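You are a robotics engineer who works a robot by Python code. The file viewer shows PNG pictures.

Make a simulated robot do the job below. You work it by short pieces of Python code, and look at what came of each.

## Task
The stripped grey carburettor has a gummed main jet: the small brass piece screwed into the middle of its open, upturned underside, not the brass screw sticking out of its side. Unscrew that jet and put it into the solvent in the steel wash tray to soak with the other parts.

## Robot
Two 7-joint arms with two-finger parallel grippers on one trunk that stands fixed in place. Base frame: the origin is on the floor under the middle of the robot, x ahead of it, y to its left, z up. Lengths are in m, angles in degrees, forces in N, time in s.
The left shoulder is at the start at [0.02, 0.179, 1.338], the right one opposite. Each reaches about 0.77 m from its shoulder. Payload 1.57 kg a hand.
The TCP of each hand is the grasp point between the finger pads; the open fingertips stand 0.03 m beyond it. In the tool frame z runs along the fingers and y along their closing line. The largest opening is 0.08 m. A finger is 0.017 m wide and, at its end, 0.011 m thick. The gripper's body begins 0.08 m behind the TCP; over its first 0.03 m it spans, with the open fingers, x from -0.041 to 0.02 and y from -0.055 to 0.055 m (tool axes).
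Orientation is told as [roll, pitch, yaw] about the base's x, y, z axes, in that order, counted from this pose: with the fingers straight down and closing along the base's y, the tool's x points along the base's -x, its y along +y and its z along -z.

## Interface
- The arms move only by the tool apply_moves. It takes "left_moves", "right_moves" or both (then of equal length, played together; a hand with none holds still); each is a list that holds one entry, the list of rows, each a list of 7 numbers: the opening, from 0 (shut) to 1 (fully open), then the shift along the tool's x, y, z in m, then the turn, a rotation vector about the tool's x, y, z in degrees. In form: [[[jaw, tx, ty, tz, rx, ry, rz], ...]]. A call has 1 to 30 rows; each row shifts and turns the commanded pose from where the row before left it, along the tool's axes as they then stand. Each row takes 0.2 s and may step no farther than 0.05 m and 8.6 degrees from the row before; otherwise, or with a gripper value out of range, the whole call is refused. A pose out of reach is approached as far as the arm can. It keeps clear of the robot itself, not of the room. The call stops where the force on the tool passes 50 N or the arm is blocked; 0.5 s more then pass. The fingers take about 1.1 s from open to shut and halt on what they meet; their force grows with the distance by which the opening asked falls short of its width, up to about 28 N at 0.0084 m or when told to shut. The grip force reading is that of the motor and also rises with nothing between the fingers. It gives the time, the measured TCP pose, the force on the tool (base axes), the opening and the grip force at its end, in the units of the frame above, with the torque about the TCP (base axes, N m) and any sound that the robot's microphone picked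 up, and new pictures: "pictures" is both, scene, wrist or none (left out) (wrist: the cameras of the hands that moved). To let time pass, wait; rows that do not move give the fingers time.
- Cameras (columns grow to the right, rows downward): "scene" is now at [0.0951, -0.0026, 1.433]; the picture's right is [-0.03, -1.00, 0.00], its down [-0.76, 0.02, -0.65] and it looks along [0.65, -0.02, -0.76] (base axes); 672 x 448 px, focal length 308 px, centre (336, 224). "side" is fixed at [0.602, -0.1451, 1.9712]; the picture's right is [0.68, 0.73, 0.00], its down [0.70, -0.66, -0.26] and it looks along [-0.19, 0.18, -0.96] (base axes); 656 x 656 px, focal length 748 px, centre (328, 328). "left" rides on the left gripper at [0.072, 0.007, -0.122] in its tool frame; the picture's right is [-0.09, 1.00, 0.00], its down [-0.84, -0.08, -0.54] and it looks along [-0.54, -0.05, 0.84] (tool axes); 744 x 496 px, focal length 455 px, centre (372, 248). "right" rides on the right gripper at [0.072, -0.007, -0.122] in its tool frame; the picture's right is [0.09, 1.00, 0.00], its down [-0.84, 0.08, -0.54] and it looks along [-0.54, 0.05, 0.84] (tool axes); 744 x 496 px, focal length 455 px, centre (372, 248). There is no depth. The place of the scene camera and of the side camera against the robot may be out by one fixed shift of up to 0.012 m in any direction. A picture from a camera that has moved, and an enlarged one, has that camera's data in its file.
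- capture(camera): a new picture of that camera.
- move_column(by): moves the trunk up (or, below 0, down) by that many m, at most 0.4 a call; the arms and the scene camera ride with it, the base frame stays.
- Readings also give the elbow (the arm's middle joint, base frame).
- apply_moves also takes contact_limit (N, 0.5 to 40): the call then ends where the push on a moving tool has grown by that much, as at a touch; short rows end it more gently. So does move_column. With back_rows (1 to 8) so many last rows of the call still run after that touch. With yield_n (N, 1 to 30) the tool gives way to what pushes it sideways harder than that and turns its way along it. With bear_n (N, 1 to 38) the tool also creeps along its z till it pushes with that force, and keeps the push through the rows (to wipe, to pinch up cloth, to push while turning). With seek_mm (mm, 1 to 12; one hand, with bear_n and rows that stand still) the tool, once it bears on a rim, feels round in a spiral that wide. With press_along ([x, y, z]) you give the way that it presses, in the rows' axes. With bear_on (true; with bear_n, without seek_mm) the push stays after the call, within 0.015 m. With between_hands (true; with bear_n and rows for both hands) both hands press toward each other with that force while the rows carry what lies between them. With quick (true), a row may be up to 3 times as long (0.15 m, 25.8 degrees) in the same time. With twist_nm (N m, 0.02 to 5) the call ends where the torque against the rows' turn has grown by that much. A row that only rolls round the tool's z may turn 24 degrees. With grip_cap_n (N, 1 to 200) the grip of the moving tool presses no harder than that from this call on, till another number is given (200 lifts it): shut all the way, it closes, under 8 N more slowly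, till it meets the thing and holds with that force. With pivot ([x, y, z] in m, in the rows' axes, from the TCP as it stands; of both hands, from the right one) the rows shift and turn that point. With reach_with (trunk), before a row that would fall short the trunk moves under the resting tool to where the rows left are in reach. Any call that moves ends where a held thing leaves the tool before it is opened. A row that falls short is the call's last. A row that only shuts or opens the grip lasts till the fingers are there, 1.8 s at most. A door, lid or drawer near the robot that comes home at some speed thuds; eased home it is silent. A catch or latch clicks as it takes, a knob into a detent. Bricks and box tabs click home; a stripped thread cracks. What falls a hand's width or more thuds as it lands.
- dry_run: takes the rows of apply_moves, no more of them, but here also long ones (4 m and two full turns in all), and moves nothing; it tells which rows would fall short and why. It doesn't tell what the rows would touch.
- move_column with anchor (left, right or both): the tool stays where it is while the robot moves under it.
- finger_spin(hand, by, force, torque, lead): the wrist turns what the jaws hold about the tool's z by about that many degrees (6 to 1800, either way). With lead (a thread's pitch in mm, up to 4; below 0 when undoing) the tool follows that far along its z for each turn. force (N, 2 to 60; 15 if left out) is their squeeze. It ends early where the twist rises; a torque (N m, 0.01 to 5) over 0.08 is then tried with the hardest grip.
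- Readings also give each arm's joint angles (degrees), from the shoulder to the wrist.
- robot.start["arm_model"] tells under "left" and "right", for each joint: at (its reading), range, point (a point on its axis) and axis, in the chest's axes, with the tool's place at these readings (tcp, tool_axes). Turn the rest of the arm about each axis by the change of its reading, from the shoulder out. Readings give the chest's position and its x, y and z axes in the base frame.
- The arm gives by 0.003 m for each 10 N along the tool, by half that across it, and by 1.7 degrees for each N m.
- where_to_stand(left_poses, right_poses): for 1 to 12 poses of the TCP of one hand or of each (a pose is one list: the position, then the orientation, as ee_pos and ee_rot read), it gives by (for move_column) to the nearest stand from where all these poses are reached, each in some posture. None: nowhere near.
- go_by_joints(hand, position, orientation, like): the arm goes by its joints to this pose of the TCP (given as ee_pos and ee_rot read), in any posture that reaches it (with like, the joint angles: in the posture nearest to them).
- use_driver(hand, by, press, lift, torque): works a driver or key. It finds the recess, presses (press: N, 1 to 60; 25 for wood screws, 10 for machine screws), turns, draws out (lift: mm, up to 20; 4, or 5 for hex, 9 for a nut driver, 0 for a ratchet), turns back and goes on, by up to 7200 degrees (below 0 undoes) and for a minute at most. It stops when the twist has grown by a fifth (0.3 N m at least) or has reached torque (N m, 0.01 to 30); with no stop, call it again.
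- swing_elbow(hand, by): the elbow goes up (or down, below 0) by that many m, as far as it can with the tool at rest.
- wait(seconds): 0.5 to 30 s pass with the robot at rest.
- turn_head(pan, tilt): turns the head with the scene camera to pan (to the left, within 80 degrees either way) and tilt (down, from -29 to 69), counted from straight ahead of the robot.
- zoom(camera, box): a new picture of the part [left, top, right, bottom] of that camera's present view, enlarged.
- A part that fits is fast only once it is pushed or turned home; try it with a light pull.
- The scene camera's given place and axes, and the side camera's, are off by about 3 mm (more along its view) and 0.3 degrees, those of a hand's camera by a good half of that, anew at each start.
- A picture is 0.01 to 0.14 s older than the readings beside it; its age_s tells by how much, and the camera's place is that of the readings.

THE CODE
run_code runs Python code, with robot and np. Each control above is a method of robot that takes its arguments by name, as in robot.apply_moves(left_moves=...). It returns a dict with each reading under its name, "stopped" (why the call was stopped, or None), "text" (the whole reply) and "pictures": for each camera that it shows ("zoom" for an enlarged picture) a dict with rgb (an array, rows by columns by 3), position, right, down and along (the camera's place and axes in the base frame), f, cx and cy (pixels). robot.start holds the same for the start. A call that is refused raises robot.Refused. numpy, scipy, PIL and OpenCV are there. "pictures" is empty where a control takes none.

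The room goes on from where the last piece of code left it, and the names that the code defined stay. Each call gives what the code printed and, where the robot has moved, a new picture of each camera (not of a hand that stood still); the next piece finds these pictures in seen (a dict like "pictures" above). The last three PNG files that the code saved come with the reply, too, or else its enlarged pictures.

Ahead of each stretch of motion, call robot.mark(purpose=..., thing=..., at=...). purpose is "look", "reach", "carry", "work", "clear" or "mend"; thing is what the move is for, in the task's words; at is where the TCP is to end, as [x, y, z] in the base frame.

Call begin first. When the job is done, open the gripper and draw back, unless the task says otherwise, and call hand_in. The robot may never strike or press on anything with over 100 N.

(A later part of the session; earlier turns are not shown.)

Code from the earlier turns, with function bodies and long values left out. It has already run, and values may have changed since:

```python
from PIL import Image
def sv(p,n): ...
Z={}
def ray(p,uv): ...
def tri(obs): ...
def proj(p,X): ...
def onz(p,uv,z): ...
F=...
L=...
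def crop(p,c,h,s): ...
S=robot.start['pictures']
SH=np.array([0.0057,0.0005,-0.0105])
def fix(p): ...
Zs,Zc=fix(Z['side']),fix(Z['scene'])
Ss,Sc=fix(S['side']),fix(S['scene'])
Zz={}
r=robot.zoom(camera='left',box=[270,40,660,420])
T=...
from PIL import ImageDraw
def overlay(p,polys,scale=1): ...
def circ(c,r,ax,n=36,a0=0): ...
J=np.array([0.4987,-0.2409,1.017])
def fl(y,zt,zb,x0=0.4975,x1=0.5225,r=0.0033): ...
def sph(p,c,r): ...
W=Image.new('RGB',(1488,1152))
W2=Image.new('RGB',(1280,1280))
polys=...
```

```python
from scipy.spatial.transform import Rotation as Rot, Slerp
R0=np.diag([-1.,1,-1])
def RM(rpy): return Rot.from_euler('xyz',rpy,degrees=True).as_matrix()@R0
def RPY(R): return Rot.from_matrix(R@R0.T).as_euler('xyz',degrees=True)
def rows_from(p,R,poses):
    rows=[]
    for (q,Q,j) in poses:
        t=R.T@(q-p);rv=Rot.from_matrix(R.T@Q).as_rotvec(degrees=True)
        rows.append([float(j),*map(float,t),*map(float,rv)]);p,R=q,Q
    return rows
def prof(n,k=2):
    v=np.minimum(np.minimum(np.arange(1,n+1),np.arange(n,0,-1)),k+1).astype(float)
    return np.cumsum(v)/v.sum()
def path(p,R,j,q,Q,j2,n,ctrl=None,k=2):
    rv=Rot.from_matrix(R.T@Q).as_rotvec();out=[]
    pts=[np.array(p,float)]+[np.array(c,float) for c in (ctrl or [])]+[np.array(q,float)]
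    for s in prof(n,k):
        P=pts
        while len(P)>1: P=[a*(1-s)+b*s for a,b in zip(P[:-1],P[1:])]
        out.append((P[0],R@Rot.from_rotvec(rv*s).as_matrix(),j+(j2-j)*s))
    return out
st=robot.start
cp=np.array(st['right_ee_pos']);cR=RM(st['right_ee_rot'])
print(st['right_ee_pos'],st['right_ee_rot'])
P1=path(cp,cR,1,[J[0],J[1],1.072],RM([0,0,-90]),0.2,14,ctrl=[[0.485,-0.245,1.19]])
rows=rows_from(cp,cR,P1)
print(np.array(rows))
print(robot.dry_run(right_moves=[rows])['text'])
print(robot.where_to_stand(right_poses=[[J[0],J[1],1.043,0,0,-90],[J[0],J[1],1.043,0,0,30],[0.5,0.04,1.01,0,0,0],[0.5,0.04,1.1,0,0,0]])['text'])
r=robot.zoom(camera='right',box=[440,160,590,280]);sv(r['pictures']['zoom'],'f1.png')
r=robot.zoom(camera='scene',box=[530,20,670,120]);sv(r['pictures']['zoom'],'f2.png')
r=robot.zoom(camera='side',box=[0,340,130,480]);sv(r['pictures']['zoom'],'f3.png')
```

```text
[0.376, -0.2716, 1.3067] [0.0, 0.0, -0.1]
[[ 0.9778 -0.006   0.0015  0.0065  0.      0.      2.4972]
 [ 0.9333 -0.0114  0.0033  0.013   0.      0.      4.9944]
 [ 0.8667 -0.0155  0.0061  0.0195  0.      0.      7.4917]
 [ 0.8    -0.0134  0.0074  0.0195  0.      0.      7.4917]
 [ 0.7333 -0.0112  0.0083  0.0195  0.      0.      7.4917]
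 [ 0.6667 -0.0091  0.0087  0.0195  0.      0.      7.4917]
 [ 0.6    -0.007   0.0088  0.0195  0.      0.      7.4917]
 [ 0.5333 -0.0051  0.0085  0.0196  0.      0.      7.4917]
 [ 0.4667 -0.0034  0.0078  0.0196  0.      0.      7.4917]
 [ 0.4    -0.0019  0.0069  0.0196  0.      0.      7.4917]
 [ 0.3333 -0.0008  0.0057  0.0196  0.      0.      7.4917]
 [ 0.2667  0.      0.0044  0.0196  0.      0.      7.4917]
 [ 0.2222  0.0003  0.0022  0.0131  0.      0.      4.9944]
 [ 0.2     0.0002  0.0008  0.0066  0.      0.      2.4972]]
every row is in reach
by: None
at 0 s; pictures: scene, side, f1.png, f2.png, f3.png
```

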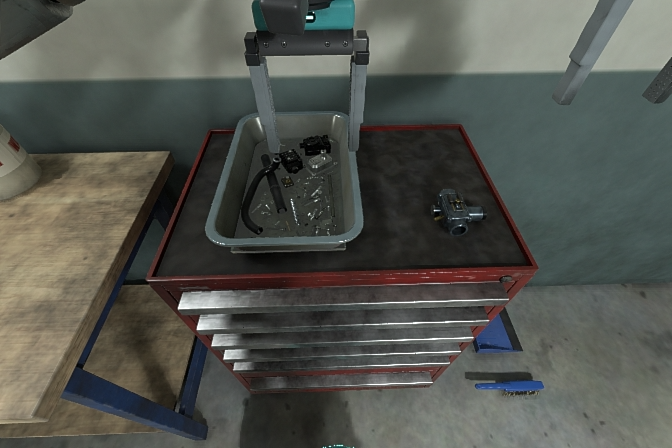

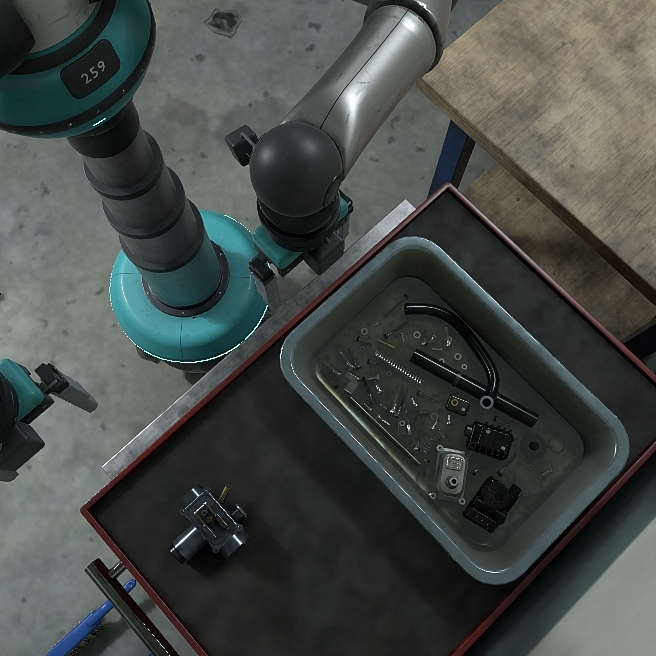

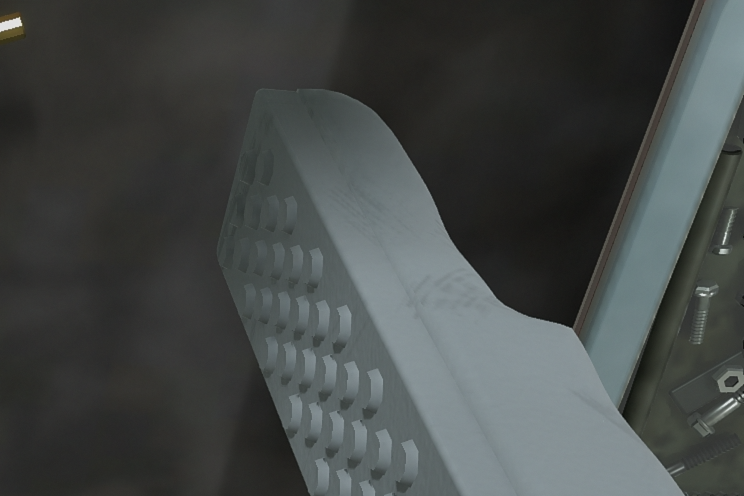

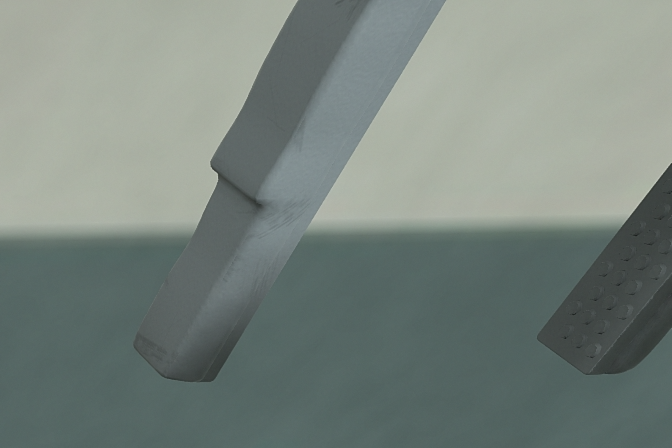

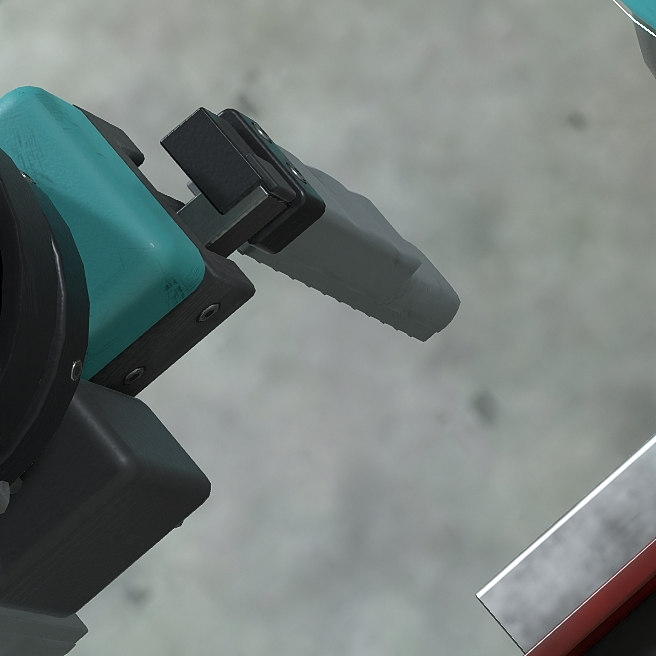

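```python
for pose in [[J[0],J[1],1.043,0,0,-90],[J[0],J[1],1.043,0,0,30],[J[0],J[1],1.043,0,0,60],[0.5,0.04,1.01,0,0,0],[0.5,0.04,1.1,0,0,0],[0.5,0.02,1.02,0,0,-90],[0.5,0.04,1.02,20,0,0],[0.52,0.04,1.02,15,-15,0],[0.55,0.06,1.02,20,-20,0]]:
    print(pose,robot.where_to_stand(right_poses=[pose])['text'])
for q,rpy in [([0.5,0.03,1.02],[0,0,-90]),([0.5,0.03,1.02],[0,0,0]),([0.52,0.04,1.02],[20,-10,0]),([0.52,0.04,1.02],[25,-20,0])]:
    rr=rows_from(cp,cR,[(np.array([J[0],J[1],1.072]),RM([0,0,-90]),0.2),(np.array([q[0],q[1]-0.03,1.09]),RM(rpy),0.2),(np.array(q),RM(rpy),0.2)])
    print(q,rpy,robot.dry_run(right_moves=[rr])['text'])
```

```text
[np.float64(0.4987), np.float64(-0.2409), 1.043, 0, 0, -90] by: -0.1
[np.float64(0.4987), np.float64(-0.2409), 1.043, 0, 0, 30] by: -0.1
[np.float64(0.4987), np.float64(-0.2409), 1.043, 0, 0, 60] by: -0.1
[0.5, 0.04, 1.01, 0, 0, 0] by: None
[0.5, 0.04, 1.1, 0, 0, 0] by: None
[0.5, 0.02, 1.02, 0, 0, -90] by: -0.2
[0.5, 0.04, 1.02, 20, 0, 0] by: -0.1
[0.52, 0.04, 1.02, 15, -15, 0] by: 0.0
[0.55, 0.06, 1.02, 20, -20, 0] by: -0.1
[0.5, 0.03, 1.02] [0, 0, -90] right hand would fall short: row 3 (row 3: the arm would meet the other arm; short by 0.041 m and 0.0 degrees; the last pose is in reach with the trunk moved by 0.1 m; with reach_with the robot looks for a place from which the rows are in reach)
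[0.5, 0.03, 1.02] [0, 0, 0] right hand would fall short: row 3 (row 3: the arm would meet the other arm; short by 0.04 m and 0.0 degrees; the last pose is in reach with the trunk moved by 0.1 m; with reach_with the robot looks for a place from which the rows are in reach)
[0.52, 0.04, 1.02] [20, -10, 0] every row is in reach
[0.52, 0.04, 1.02] [25, -20, 0] every row is in reach
at 0 s; pictures: scene, side
```

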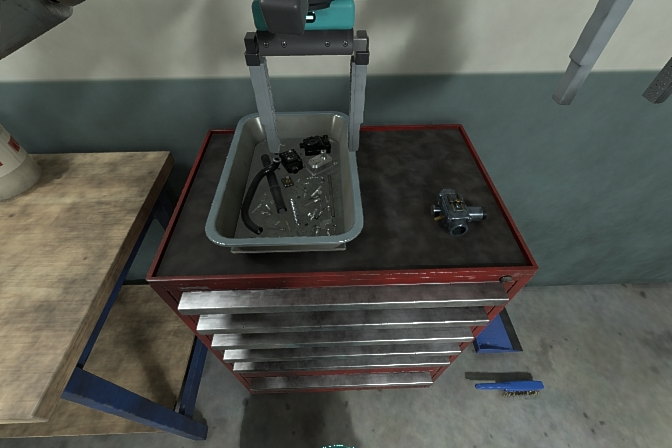

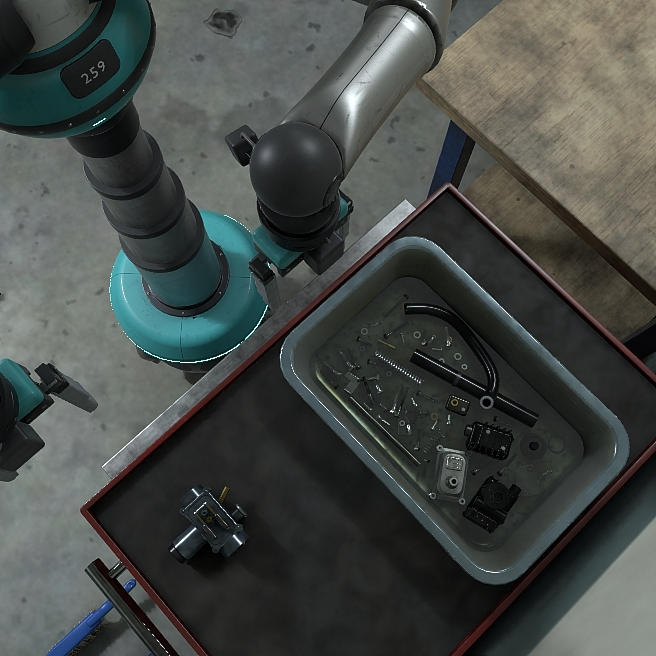

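```python
cj=1.0
LOG=[]
def go(poses,**kw):
    global cp,cR,cj
    rows=rows_from(cp,cR,poses)
    r=robot.apply_moves(right_moves=[rows],**kw)
    cp,cR,cj=poses[-1]
    LOG.append((r,cp.copy(),cR.copy()))
    print(r['text']);print('cmd',cp,RPY(cR))
    return r
def zoom_at(cam,X,h,name=None,aspect=None):
    p=robot.capture(camera=cam)['pictures'][cam]
    if cam in('side','scene'): p=fix(p)
    u,v=proj(p,X);H,Wd=p['rgb'].shape[:2];w=h*Wd/H
    box=[int(max(0,u-w)),int(max(0,v-h)),int(min(Wd,u+w)),int(min(H,v+h))]
    z=robot.zoom(camera=cam,box=box)['pictures']['zoom']
    if cam in('side','scene'): z=fix(z)
    if name: sv(z,name)
    return z
robot.mark(purpose='reach',thing='main jet',at=[float(J[0]),float(J[1]),1.044])
r=go(path(cp,cR,1,[J[0],J[1],1.085],RM([0,0,-55]),0.24,13,ctrl=[[0.485,-0.245,1.2]]))
A1=zoom_at('right',J,60,'a.png')
```

```text
clock: 3.0
left_ee_pos: [0.401, 0.0194, 1.2395]
left_ee_rot: [0.1, 0.0, -0.1]
left_ft_force: [0.4, 0.2, -0.4]
left_torque: [-0.01, -0.01, 0.03]
left_grip_width: 0.08
left_grip_force: 0.2
left_joint angles: [94.9, 20.7, -74.8, 92.8, -84.3, 106.6, -106.6]
left_elbow: [0.301, 0.256, 1.3733]
right_ee_pos: [0.4969, -0.2407, 1.0843]
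right_ee_rot: [-0.3, 0.1, -54.7]
right_ft_force: [0.4, 0.3, 0.4]
right_torque: [-0.03, 0.0, -0.02]
right_grip_width: 0.0208
right_grip_force: 0.1
right_joint angles: [87.2, 42.1, -94.1, 72.9, -90.3, 83.8, -94.2]
right_elbow: [0.2556, -0.3521, 1.3235]
right joints allow a turn about the tool's z of: [260.0, -70.0]
trunk travel left (down, up): [-0.391, 0.179]
chest position: [-0.0002, -0.0003, 1.3399]
chest axes: [[1.0, 0.0, -0.0001], [0.0, 1.0, 0.0], [0.0001, 0.0, 1.0]]
head pan, tilt: [-1.7, 49.6]
cmd [ 0.4987 -0.2409  1.085 ] [  0.   0. -55.]
at 3 s; pictures: scene, right, side, a.png
```

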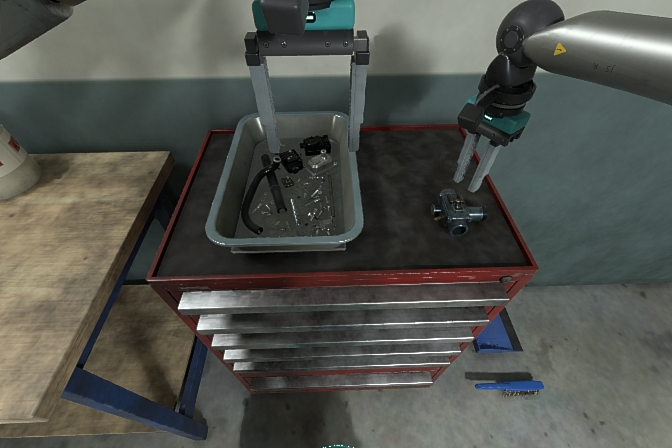

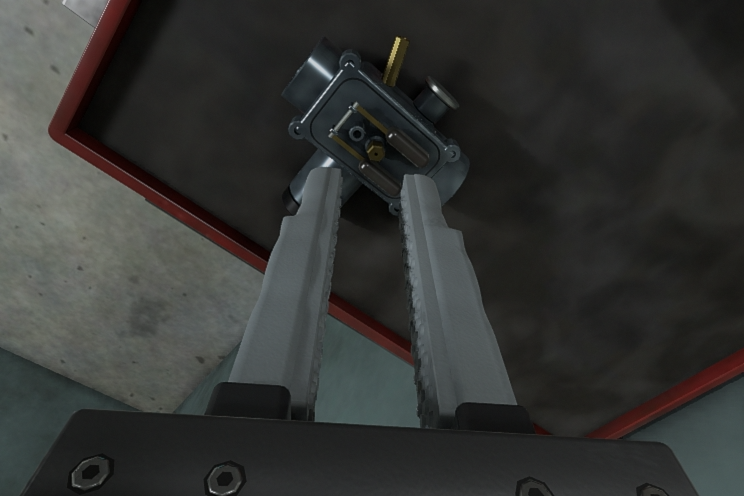

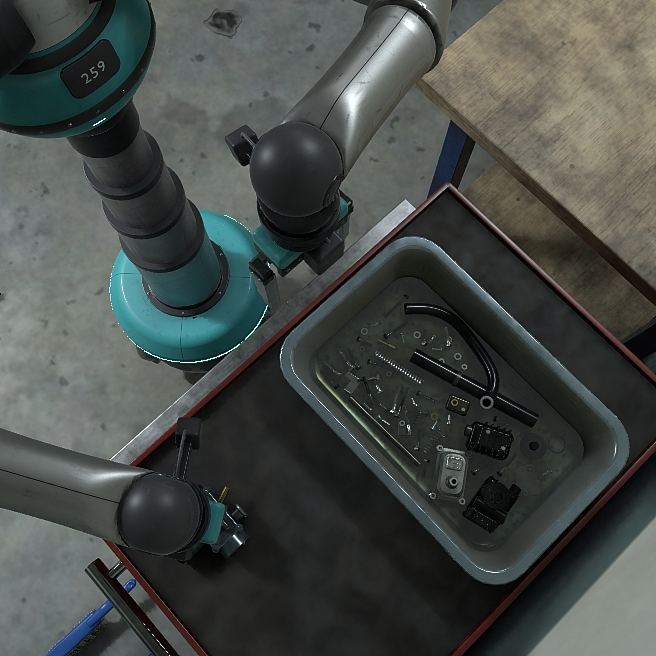

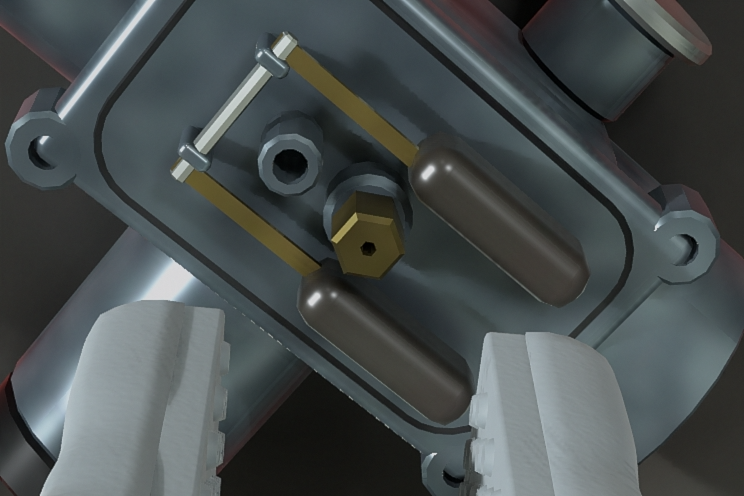

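```python
def camtool(p,pos,rot):
    R=RM(rot);return R.T@(np.array(p['position'])-np.array(pos)),R.T@np.array([p['right'],p['down'],p['along']]).T
print(camtool(Z['right'],st['right_ee_pos'],st['right_ee_rot']))
print(camtool(A1,r['right_ee_pos'],r['right_ee_rot']))
print({k:v for k,v in A1.items() if k!='rgb'})
c=robot.capture(camera='right');print(c.keys(),c['text'])
FA1={'jet':(368,249.5),'pilot':(290,165),'lug_nearR':(44,152),'lug_farL':(682,250)}
for k,v in FA1.items():
    print(k,tri([(A1,v),(Z['right'],F[k][0])]),tri([(A1,v),(Z['right'],F[k][0]),(Z['left'],L[k])]),tri([(A1,v),(Zs,F[k][1])]),tri([(A1,v),(Zc,F[k][2])]))
print(onz(A1,(224,309),1.0543),onz(A1,(486,333),1.0543))
B1=zoom_at('left',J+[0,0,0.02],50,'b.png');C1=zoom_at('scene',J+[0,0,0.02],37,'c.png');A1w=zoom_at('right',J-[0,0,0.015],90,'a.png')
```

```text
(array([ 0.0744, -0.0075, -0.1215]), array([[ 0.092 , -0.8365, -0.5401],
       [ 0.9957,  0.0768,  0.0507],
       [-0.0009, -0.5425,  0.84  ]]))
(array([ 0.0721, -0.0075, -0.1212]), array([[ 0.0904, -0.8347, -0.5432],
       [ 0.9958,  0.0747,  0.0508],
       [-0.0019, -0.5456,  0.8381]]))
{'position': array([ 0.4497, -0.186 ,  1.2057]), 'right': array([ 0.7605,  0.6492, -0.0032]), 'down': array([ 0.5462, -0.6372,  0.5437]), 'along': array([ 0.3509, -0.4153, -0.8393]), 'f': 1880.6, 'cx': 351.3, 'cy': 636.5, 'age_s': 0.114}
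dict_keys(['stopped', 'text', 'taken', 'pictures']) taken
jet (array([ 0.4982, -0.2409,  1.0185]), array([0.2, 0.2])) (array([ 0.4985, -0.241 ,  1.0171]), array([0.3, 0.4, 0.3])) (array([ 0.4985, -0.2414,  1.0164]), array([0., 0.])) (array([ 0.4986, -0.2409,  1.0166]), array([0.4, 0.4]))
pilot (array([ 0.4873, -0.2408,  1.0126]), array([0.1, 0.1])) (array([ 0.4874, -0.2409,  1.0115]), array([0.2, 0.5, 0.5])) (array([ 0.4874, -0.2413,  1.011 ]), array([0.1, 0.1])) (array([ 0.4877, -0.2411,  1.0104]), array([0.4, 0.4]))
lug_nearR (array([ 0.4676, -0.2601,  1.0027]), array([0.1, 0.1])) (array([ 0.4674, -0.2603,  1.0019]), array([0.2, 0.5, 0.8])) (array([ 0.4671, -0.2605,  1.0028]), array([0.7, 0.7])) (array([ 0.4676, -0.2597,  1.0028]), array([0.3, 0.3]))
lug_farL (array([ 0.5284, -0.222 ,  1.0051]), array([0.2, 0.2])) (array([ 0.5295, -0.2219,  1.0019]), array([0.5, 0.7, 0.6])) (array([ 0.5293, -0.2221,  1.0023]), array([0.2, 0.2])) (array([ 0.5299, -0.2222,  1.0013]), array([0.4, 0.4]))
[ 0.4828 -0.2425  1.0543] [ 0.5015 -0.2294  1.0543]
at 3 s; pictures: b.png, c.png, a.png
```

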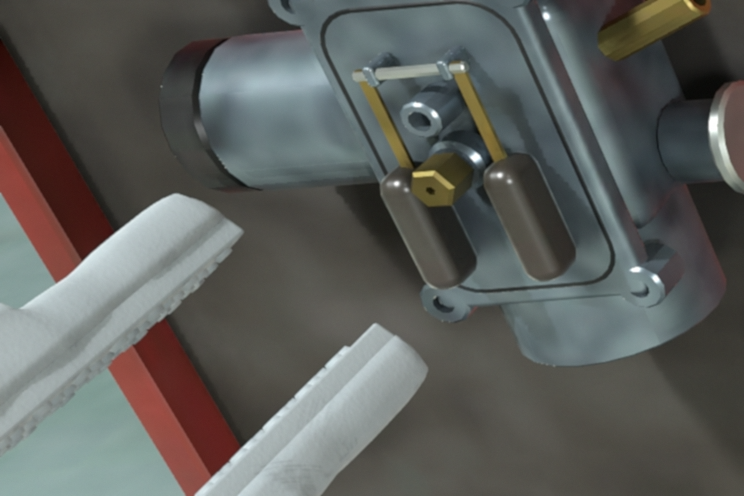

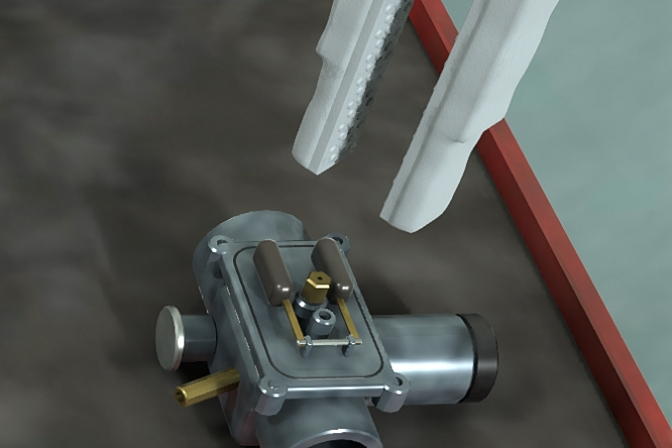

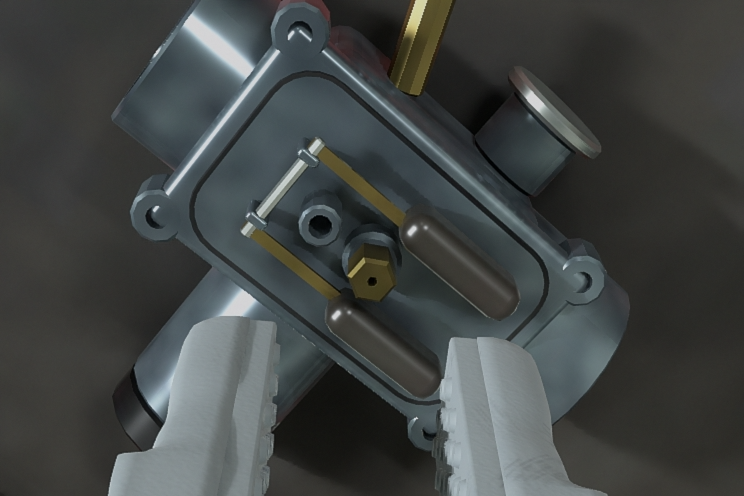

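```python
jt=tri([(A1,(368,249.5)),(B1,(430.5,190)),(C1,(320,278))]);print('jet',jt)
a=tri([(A1,(224,309)),(B1,(243,232)),(C1,(380,216))]);b=tri([(A1,(485,333)),(B1,(376,323)),(C1,(318,175))])
print(a,b,(a[0]+b[0])/2,np.linalg.norm(a[0]-b[0]))
print(tri([(A1,(224,309)),(B1,(243,232))]),tri([(A1,(485,333)),(B1,(376,323))]))
print(tri([(A1,(224,309)),(C1,(380,216))]),tri([(A1,(485,333)),(C1,(318,175))]))
# start picture of the open finger: both corners of its tip
print(camtool(A1,cp,RPY(cR)))
print(camtool(Z['right'],[0.376,-0.2716,1.3067],[0,0,-0.1]))
W2=Image.new('RGB',(1488,992))
J=np.array([0.4985,-0.2410,1.017])
for i,p in enumerate([A1,B1,C1,A1w]):
    polys=[(circ(J-[0,0,0.0005],0.00404,2,6,30),'red'),(circ(J-[0,0,0.007],0.00404,2,6,30),'red')]
    for y in (J[1]-0.0095,J[1]+0.0095):
        for cc in fl(y,1.013,1.0035,0.4975,0.5220): polys.append((sph(p,cc,0.0033),'lime'))
    t=cp+[-0.0016,0,0]
    for s in(-1,1):
        polys.append(([t+cR@np.array(v) for v in [(0.0085,s*0.0113,0),(0.0085,s*0.0113,0.03),(-0.0085,s*0.0113,0.03),(-0.0085,s*0.0113,0)]],'cyan'))
    W2.paste(overlay(p,polys),((i%2)*744,(i//2)*496))
W2.save('ov.png')
```

```text
jet (array([ 0.4984, -0.2409,  1.0168]), array([0.3, 0.2, 0.4]))
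(array([ 0.4819, -0.2407,  1.0586]), array([0.2, 0.3, 0.5])) (array([ 0.5004, -0.2284,  1.0578]), array([0.2, 0.3, 0.3])) [ 0.4912 -0.2345  1.0582] 0.022230518824892583
(array([ 0.4818, -0.2407,  1.0591]), array([0., 0.])) (array([ 0.5003, -0.2283,  1.0583]), array([0.2, 0.2]))
(array([ 0.482 , -0.2407,  1.0582]), array([0.3, 0.3])) (array([ 0.5004, -0.2284,  1.0575]), array([0.2, 0.2]))
(array([ 0.0731, -0.0086, -0.1207]), array([[ 0.0956, -0.8353, -0.5415],
       [ 0.9953,  0.0819,  0.0492],
       [ 0.0032, -0.5437,  0.8393]]))
(array([ 0.0744, -0.0075, -0.1215]), array([[ 0.092 , -0.8365, -0.5401],
       [ 0.9957,  0.0768,  0.0507],
       [-0.0009, -0.5425,  0.84  ]]))
at 3 s; pictures: ov.png
```

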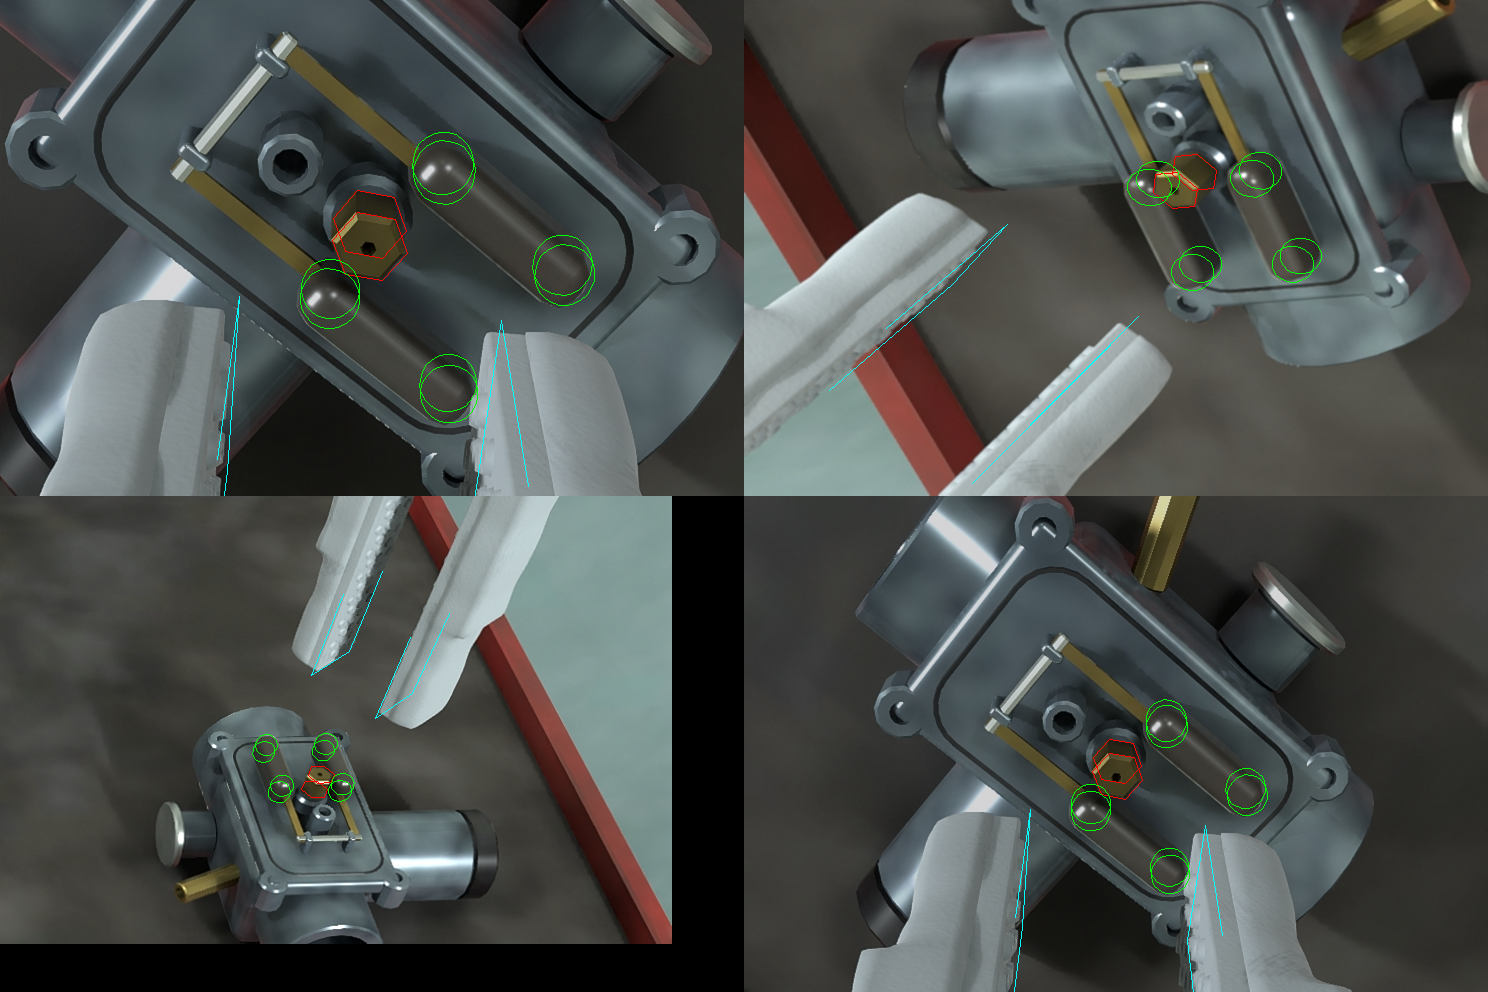

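```python
r=go(path(cp,cR,cj,cp+[0.0020,0.0002,-0.038],RM([0,0,-150]),0.18,13,k=1))
A2=zoom_at('right',J,60,'a.png');B2=zoom_at('left',J+[0,0,0.005],41,'b.png');C2=zoom_at('scene',J+[0,0,0.005],30,'c.png')
print(camtool(A2,cp,RPY(cR)),camtool(A2,r['right_ee_pos'],r['right_ee_rot']))
```

```text
clock: 6.1
left_ee_pos: [0.4009, 0.0194, 1.2396]
left_ee_rot: [0.1, 0.0, -0.1]
left_ft_force: [-1.4, -0.3, 0.1]
left_torque: [0.02, 0.02, -0.01]
left_grip_width: 0.08
left_grip_force: 0.0
left_joint angles: [95.2, 20.7, -74.7, 92.6, -84.2, 106.8, -106.6]
left_elbow: [0.3002, 0.2562, 1.3692]
right_ee_pos: [0.4997, -0.2409, 1.0469]
right_ee_rot: [-0.1, -0.2, -150.0]
right_ft_force: [-0.7, -0.5, 0.9]
right_torque: [-0.01, 0.03, -0.02]
right_grip_width: 0.015
right_grip_force: 0.1
right_joint angles: [84.2, 40.6, -96.4, 70.3, -90.7, 79.1, -0.2]
right_elbow: [0.2573, -0.3487, 1.3091]
right joints allow a turn about the tool's z of: [170.0, -170.0]
trunk travel left (down, up): [-0.391, 0.179]
chest position: [0.0011, 0.001, 1.3358]
chest axes: [[1.0, 0.0, 0.0], [0.0, 1.0, 0.0], [0.0, 0.0, 1.0]]
head pan, tilt: [-1.7, 49.6]
cmd [ 0.5007 -0.2407  1.047 ] [   0.    0. -150.]
(array([ 0.071 , -0.0081, -0.1208]), array([[ 0.0941, -0.8343, -0.5432],
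       [ 0.9956,  0.0799,  0.0495],
       [ 0.0021, -0.5454,  0.8382]])) (array([ 0.0716, -0.0079, -0.1211]), array([[ 0.0941, -0.8362, -0.5403],
       [ 0.9956,  0.079 ,  0.051 ],
       [ 0.    , -0.5426,  0.84  ]]))
at 6 s; pictures: scene, right, side, a.png, b.png, c.png
```

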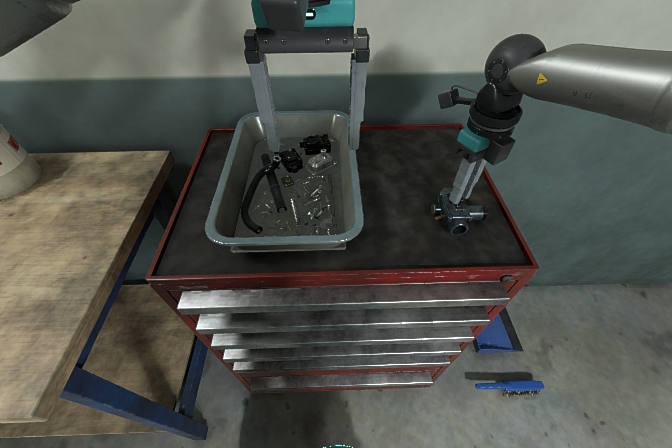

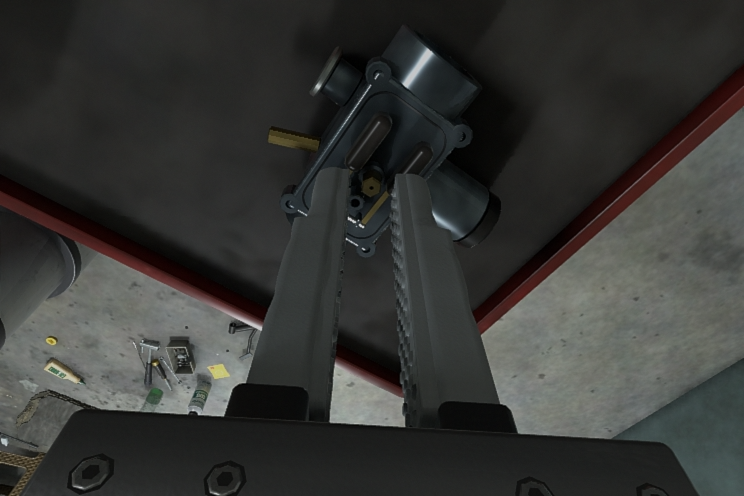

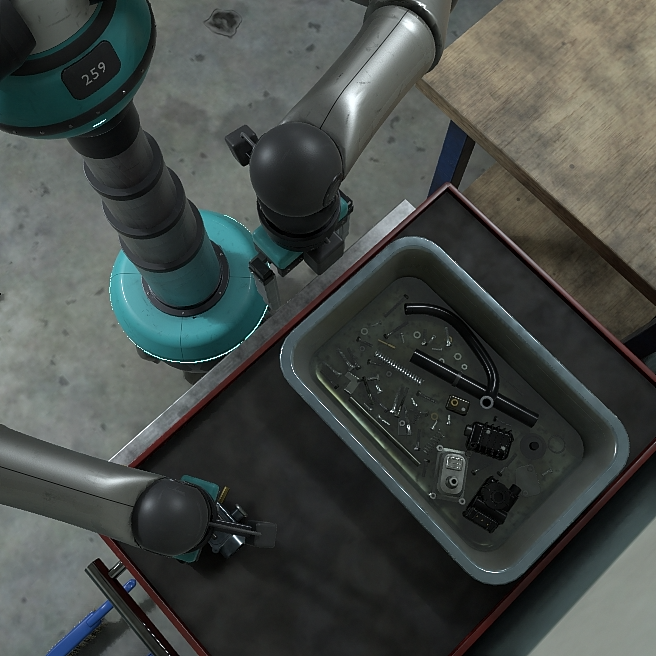

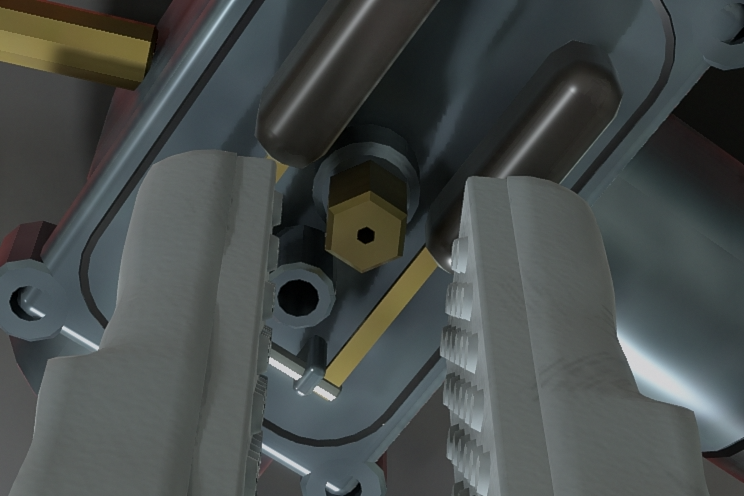

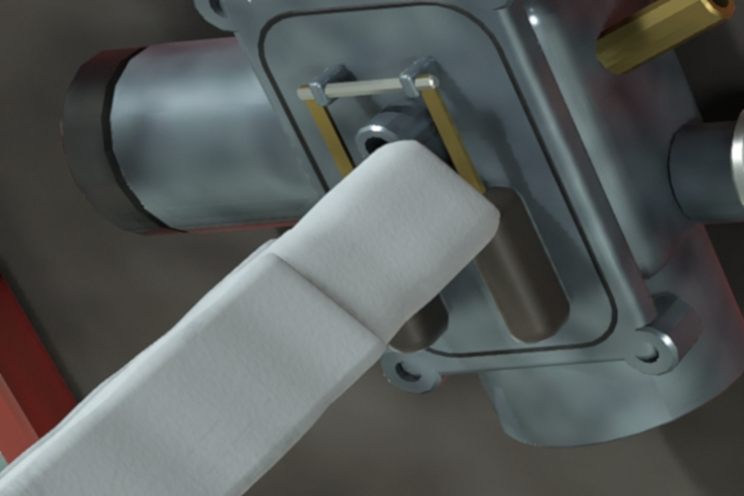

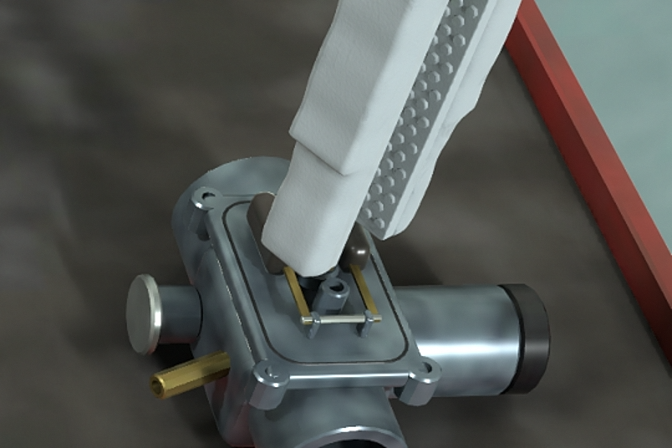

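```python
j2=tri([(A1,(368,249.5)),(A2,(366,235.5))]);print('jet',j2,'pilot',tri([(A1,(290,165)),(A2,(298.5,298))]),'lugNL',tri([(A1w,(297.5,36)),(A2,(28,303))]))
print('jet4',tri([(A1,(368,249.5)),(A2,(366,235.5)),(B1,(430.5,190)),(C1,(320,278))]))
def CM(p): return np.array([p['right'],p['down'],p['along']]).T
def tocam(p,X): return CM(p).T@(np.array(X)-p['position'])
def fromcam(p,x): return np.array(p['position'])+CM(p)@x
m1=(a[0]+b[0])/2
m2=fromcam(A2,tocam(A1,m1));print('corner mid',m2,'centre',m2-0.008*cR[:,0], proj(A2,m2))
print(onz(A2,(276,159),m2[2]),onz(A2,(468,177),m2[2]))
print('rear corner from scene',onz(C2,(382,239),m2[2]))
# fit float top: highlight-free silhouettes
W2=Image.new('RGB',(1488,992))
for i,p in enumerate([A2,B2,C2,A1]):
    polys=[(circ(J-[0,0,0.0005],0.00404,2,6,30),'red'),(circ(J-[0,0,0.007],0.00404,2,6,30),'red')]
    for y in (J[1]-0.0095,J[1]+0.0095):
        for cc in fl(y,1.013,1.0035,0.4975,0.5220): polys.append((sph(p,cc,0.0033),'lime'))
    t=m2-0.008*cR[:,0]+[0,0,0.03]
    for s in(-1,1):
        polys.append(([t+cR@np.array(v) for v in [(0.008,s*0.0082,0),(0.008,s*0.0082,0.03),(-0.008,s*0.0082,0.03),(-0.008,s*0.0082,0)]],'cyan'))
    polys.append(([t+cR@np.array(v) for v in [(0.008,-0.018,0.015),(0.008,-0.018,0.028),(-0.008,-0.018,0.028),(-0.008,-0.018,0.015)]],'yellow'))
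    W2.paste(overlay(p,polys),((i%2)*744,(i//2)*496))
W2.save('ov.png')
```

```text
jet (array([ 0.4986, -0.2407,  1.0158]), array([0.8, 0.8])) pilot (array([ 0.4876, -0.2407,  1.0104]), array([0.7, 0.7])) lugNL (array([ 0.4676, -0.2218,  1.0019]), array([1.2, 1.2]))
jet4 (array([ 0.4986, -0.2407,  1.0165]), array([0.7, 1. , 0.4, 0.2]))
corner mid [ 0.506  -0.2355  1.0204] centre [ 0.4991 -0.2395  1.0204] [373.858  167.6859]
[ 0.5019 -0.2283  1.0204] [ 0.5099 -0.2425  1.0204]
rear corner from scene [ 0.4948 -0.2513  1.0204]
at 6 s; pictures: ov.png
```

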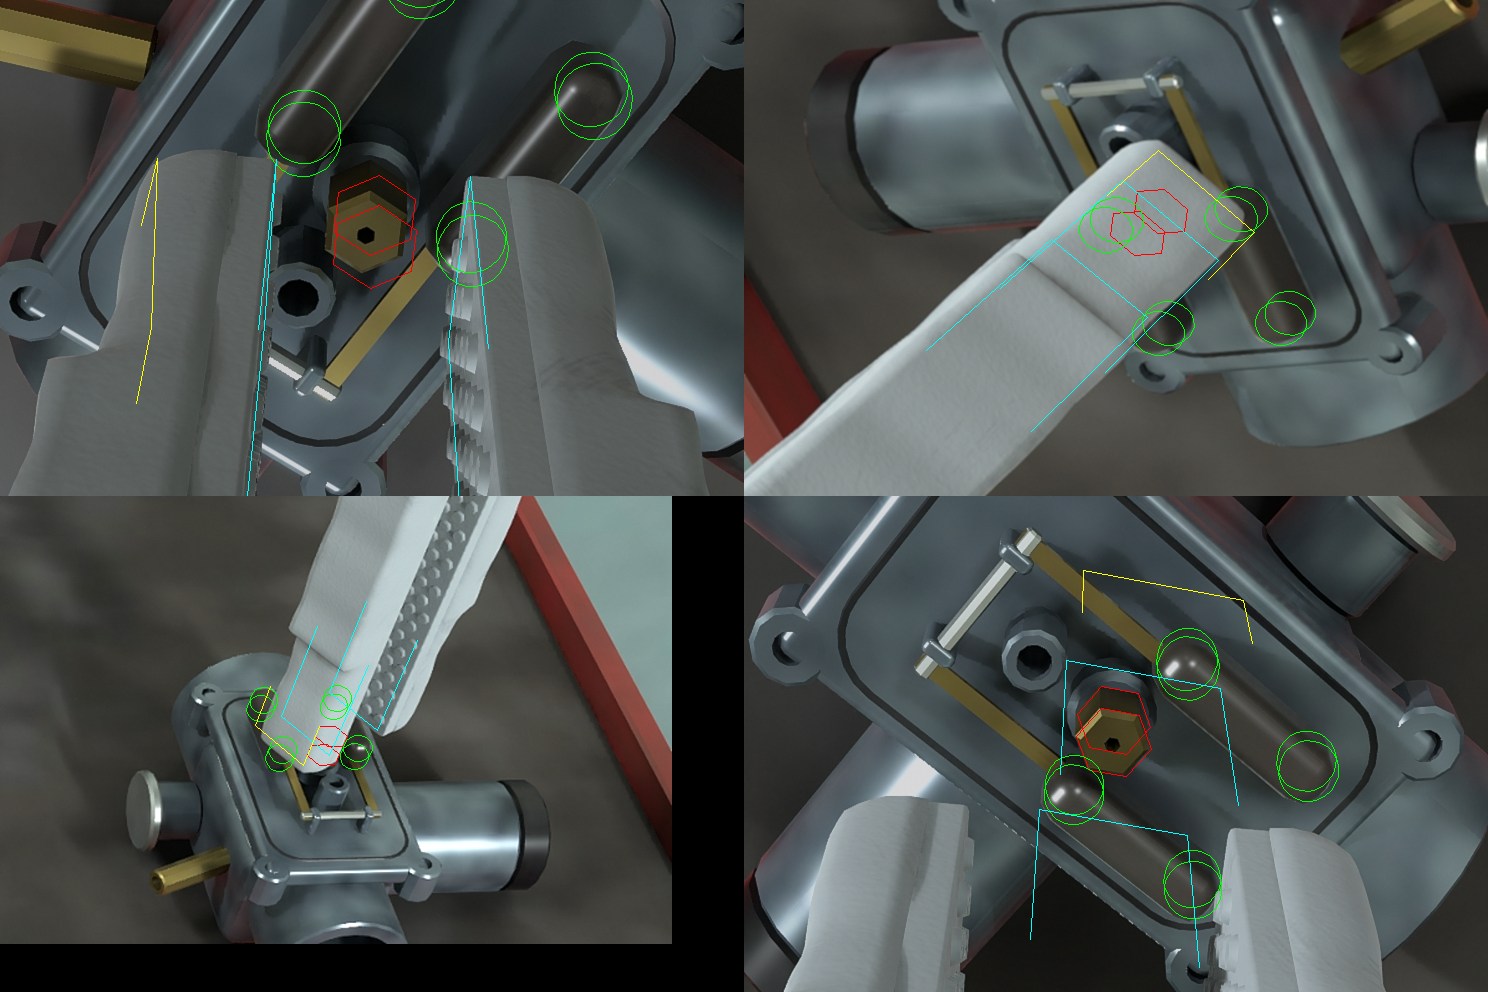

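```python
r=go(path(cp,cR,cj,cp+[-0.0001,-0.0001,-0.0068],cR,cj,4,k=1),contact_limit=2.5)
A3=zoom_at('right',J,60,'a.png');B3=zoom_at('left',J+[0,0,0.005],41,'b.png');C3=zoom_at('scene',J+[0,0,0.005],30,'c.png')
m3=fromcam(A3,tocam(A1,m1));print('corner mid',m3,'centre',m3-0.0083*cR[:,0])
```

```text
clock: 7.6
left_ee_pos: [0.4009, 0.0194, 1.2396]
left_ee_rot: [0.1, 0.0, -0.1]
left_ft_force: [0.3, -0.3, -1.2]
left_torque: [-0.04, -0.02, 0.0]
left_grip_width: 0.08
left_grip_force: 0.0
left_joint angles: [95.2, 20.7, -74.7, 92.6, -84.2, 106.8, -106.6]
left_elbow: [0.3002, 0.2562, 1.3692]
right_ee_pos: [0.4996, -0.2392, 1.0414]
right_ee_rot: [-0.1, -0.2, -150.0]
right_ft_force: [0.1, -0.4, 0.4]
right_torque: [0.02, 0.01, 0.02]
right_grip_width: 0.015
right_grip_force: 0.3
right_joint angles: [83.6, 40.4, -96.5, 69.9, -90.9, 78.5, -0.2]
right_elbow: [0.2589, -0.3465, 1.3034]
right joints allow a turn about the tool's z of: [170.0, -170.0]
trunk travel left (down, up): [-0.389, 0.181]
chest position: [0.0011, 0.001, 1.3358]
chest axes: [[1.0, 0.0, 0.0], [0.0, 1.0, 0.0], [0.0, 0.0, 1.0]]
head pan, tilt: [-1.7, 49.6]
stopped in row 4 (right hand): the force on the tool changed by as much as was asked; the commanded pose now lies on the row's line, as far along as the tool got
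cmd [ 0.5006 -0.2408  1.0402] [   0.    0. -150.]
corner mid [ 0.5055 -0.2362  1.0141] centre [ 0.4983 -0.2404  1.0141]
at 8 s; pictures: scene, right, side, a.png, b.png, c.png
```

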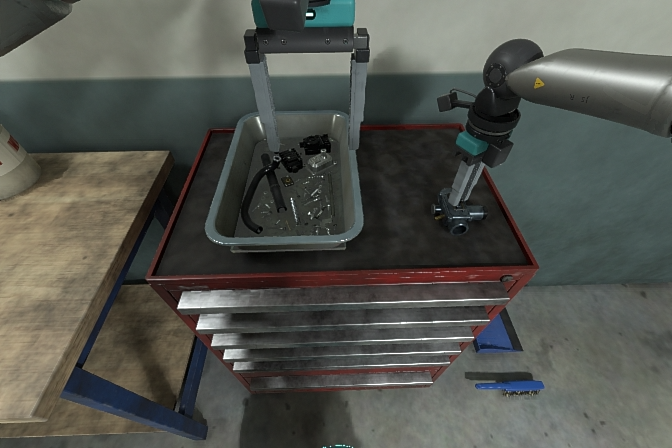

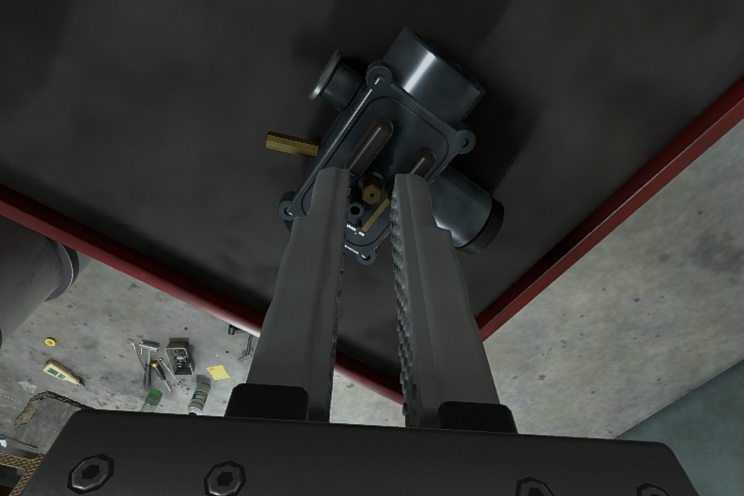

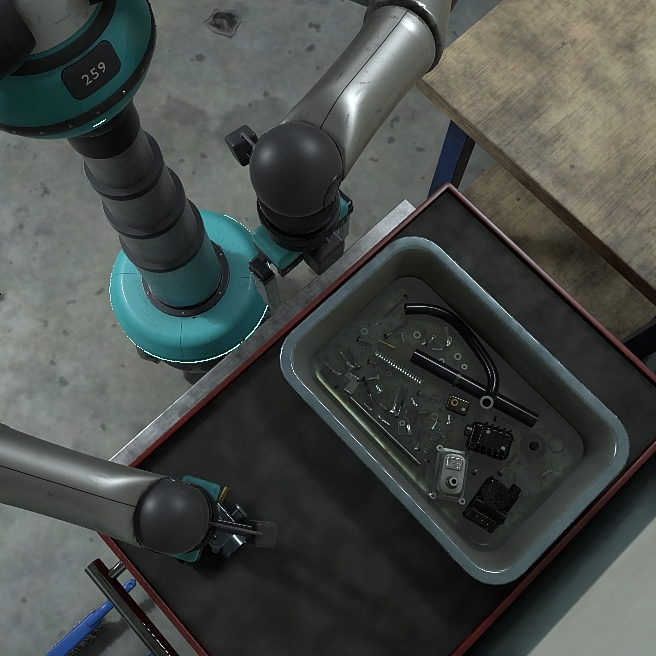

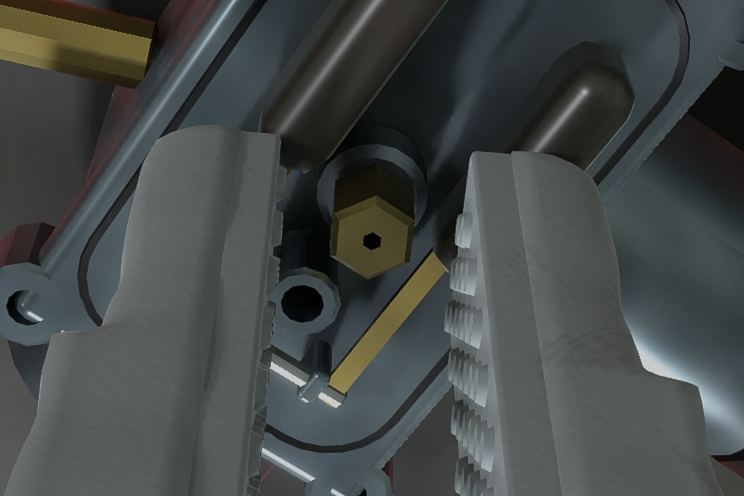

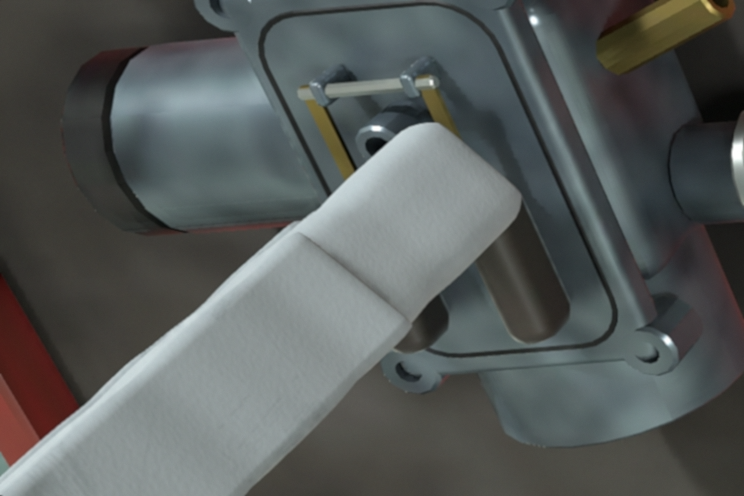

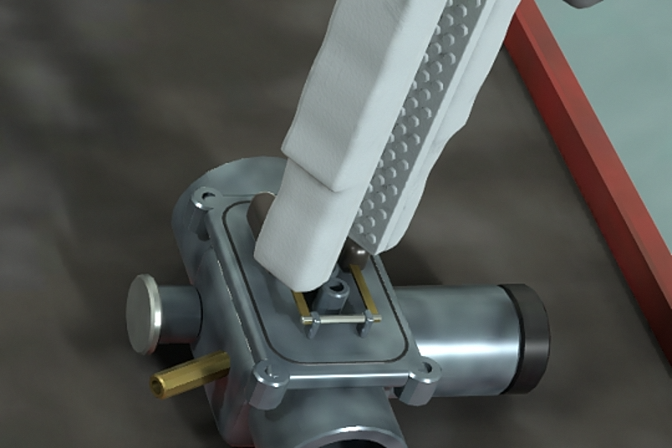

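```python
cp=cp+[0,0,0.0005]
q=cp+[0,0,0.0002]
r=go([(q,cR,cj),(q,cR,0.0),(q,cR,0.0),(q,cR,0.0)])
A4=zoom_at('right',J,60,'a.png');B4=zoom_at('left',J+[0,0,0.005],41,'b.png');C4=zoom_at('scene',J+[0,0,0.005],30,'c.png')
def tip(A):
    m=fromcam(A,tocam(A1,m1));x=CM(A)@(CM(A3).T@RM([0,0,-150])[:,0]);return m-0.0083*x,np.degrees(np.arctan2(-x[1],-x[0]))
print(tip(A4))
```

```text
clock: 8.6
left_ee_pos: [0.4009, 0.0194, 1.2396]
left_ee_rot: [0.1, 0.0, -0.1]
left_ft_force: [-0.9, -0.1, -0.2]
left_mean force: [-0.26, 0.16, -0.14]
left_torque: [0.02, 0.03, 0.02]
left_grip_width: 0.08
left_grip_force: 0.1
left_joint angles: [95.2, 20.7, -74.7, 92.6, -84.2, 106.8, -106.6]
left_elbow: [0.3002, 0.2562, 1.3692]
right_ee_pos: [0.4996, -0.2392, 1.0414]
right_ee_rot: [-0.1, -0.2, -150.0]
right_ft_force: [-0.2, -0.9, -0.2]
right_mean force: [0.15, 0.03, 0.47]
right_torque: [0.03, 0.0, -0.02]
right_grip_width: 0.0065
right_grip_force: 28.0
right_joint angles: [83.6, 40.4, -96.5, 69.9, -90.9, 78.5, -0.2]
right_elbow: [0.2585, -0.3498, 1.306]
right joints allow a turn about the tool's z of: [170.0, -170.0]
trunk travel left (down, up): [-0.389, 0.181]
chest position: [0.0011, 0.001, 1.3358]
chest axes: [[1.0, 0.0, 0.0], [0.0, 1.0, 0.0], [0.0, 0.0, 1.0]]
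head pan, tilt: [-1.7, 49.6]
cmd [ 0.5006 -0.2408  1.0409] [   0.    0. -150.]
(array([ 0.4983, -0.2404,  1.0142]), np.float64(-150.00228243586594))
at 9 s; pictures: scene, right, side, a.png, b.png, c.png
```

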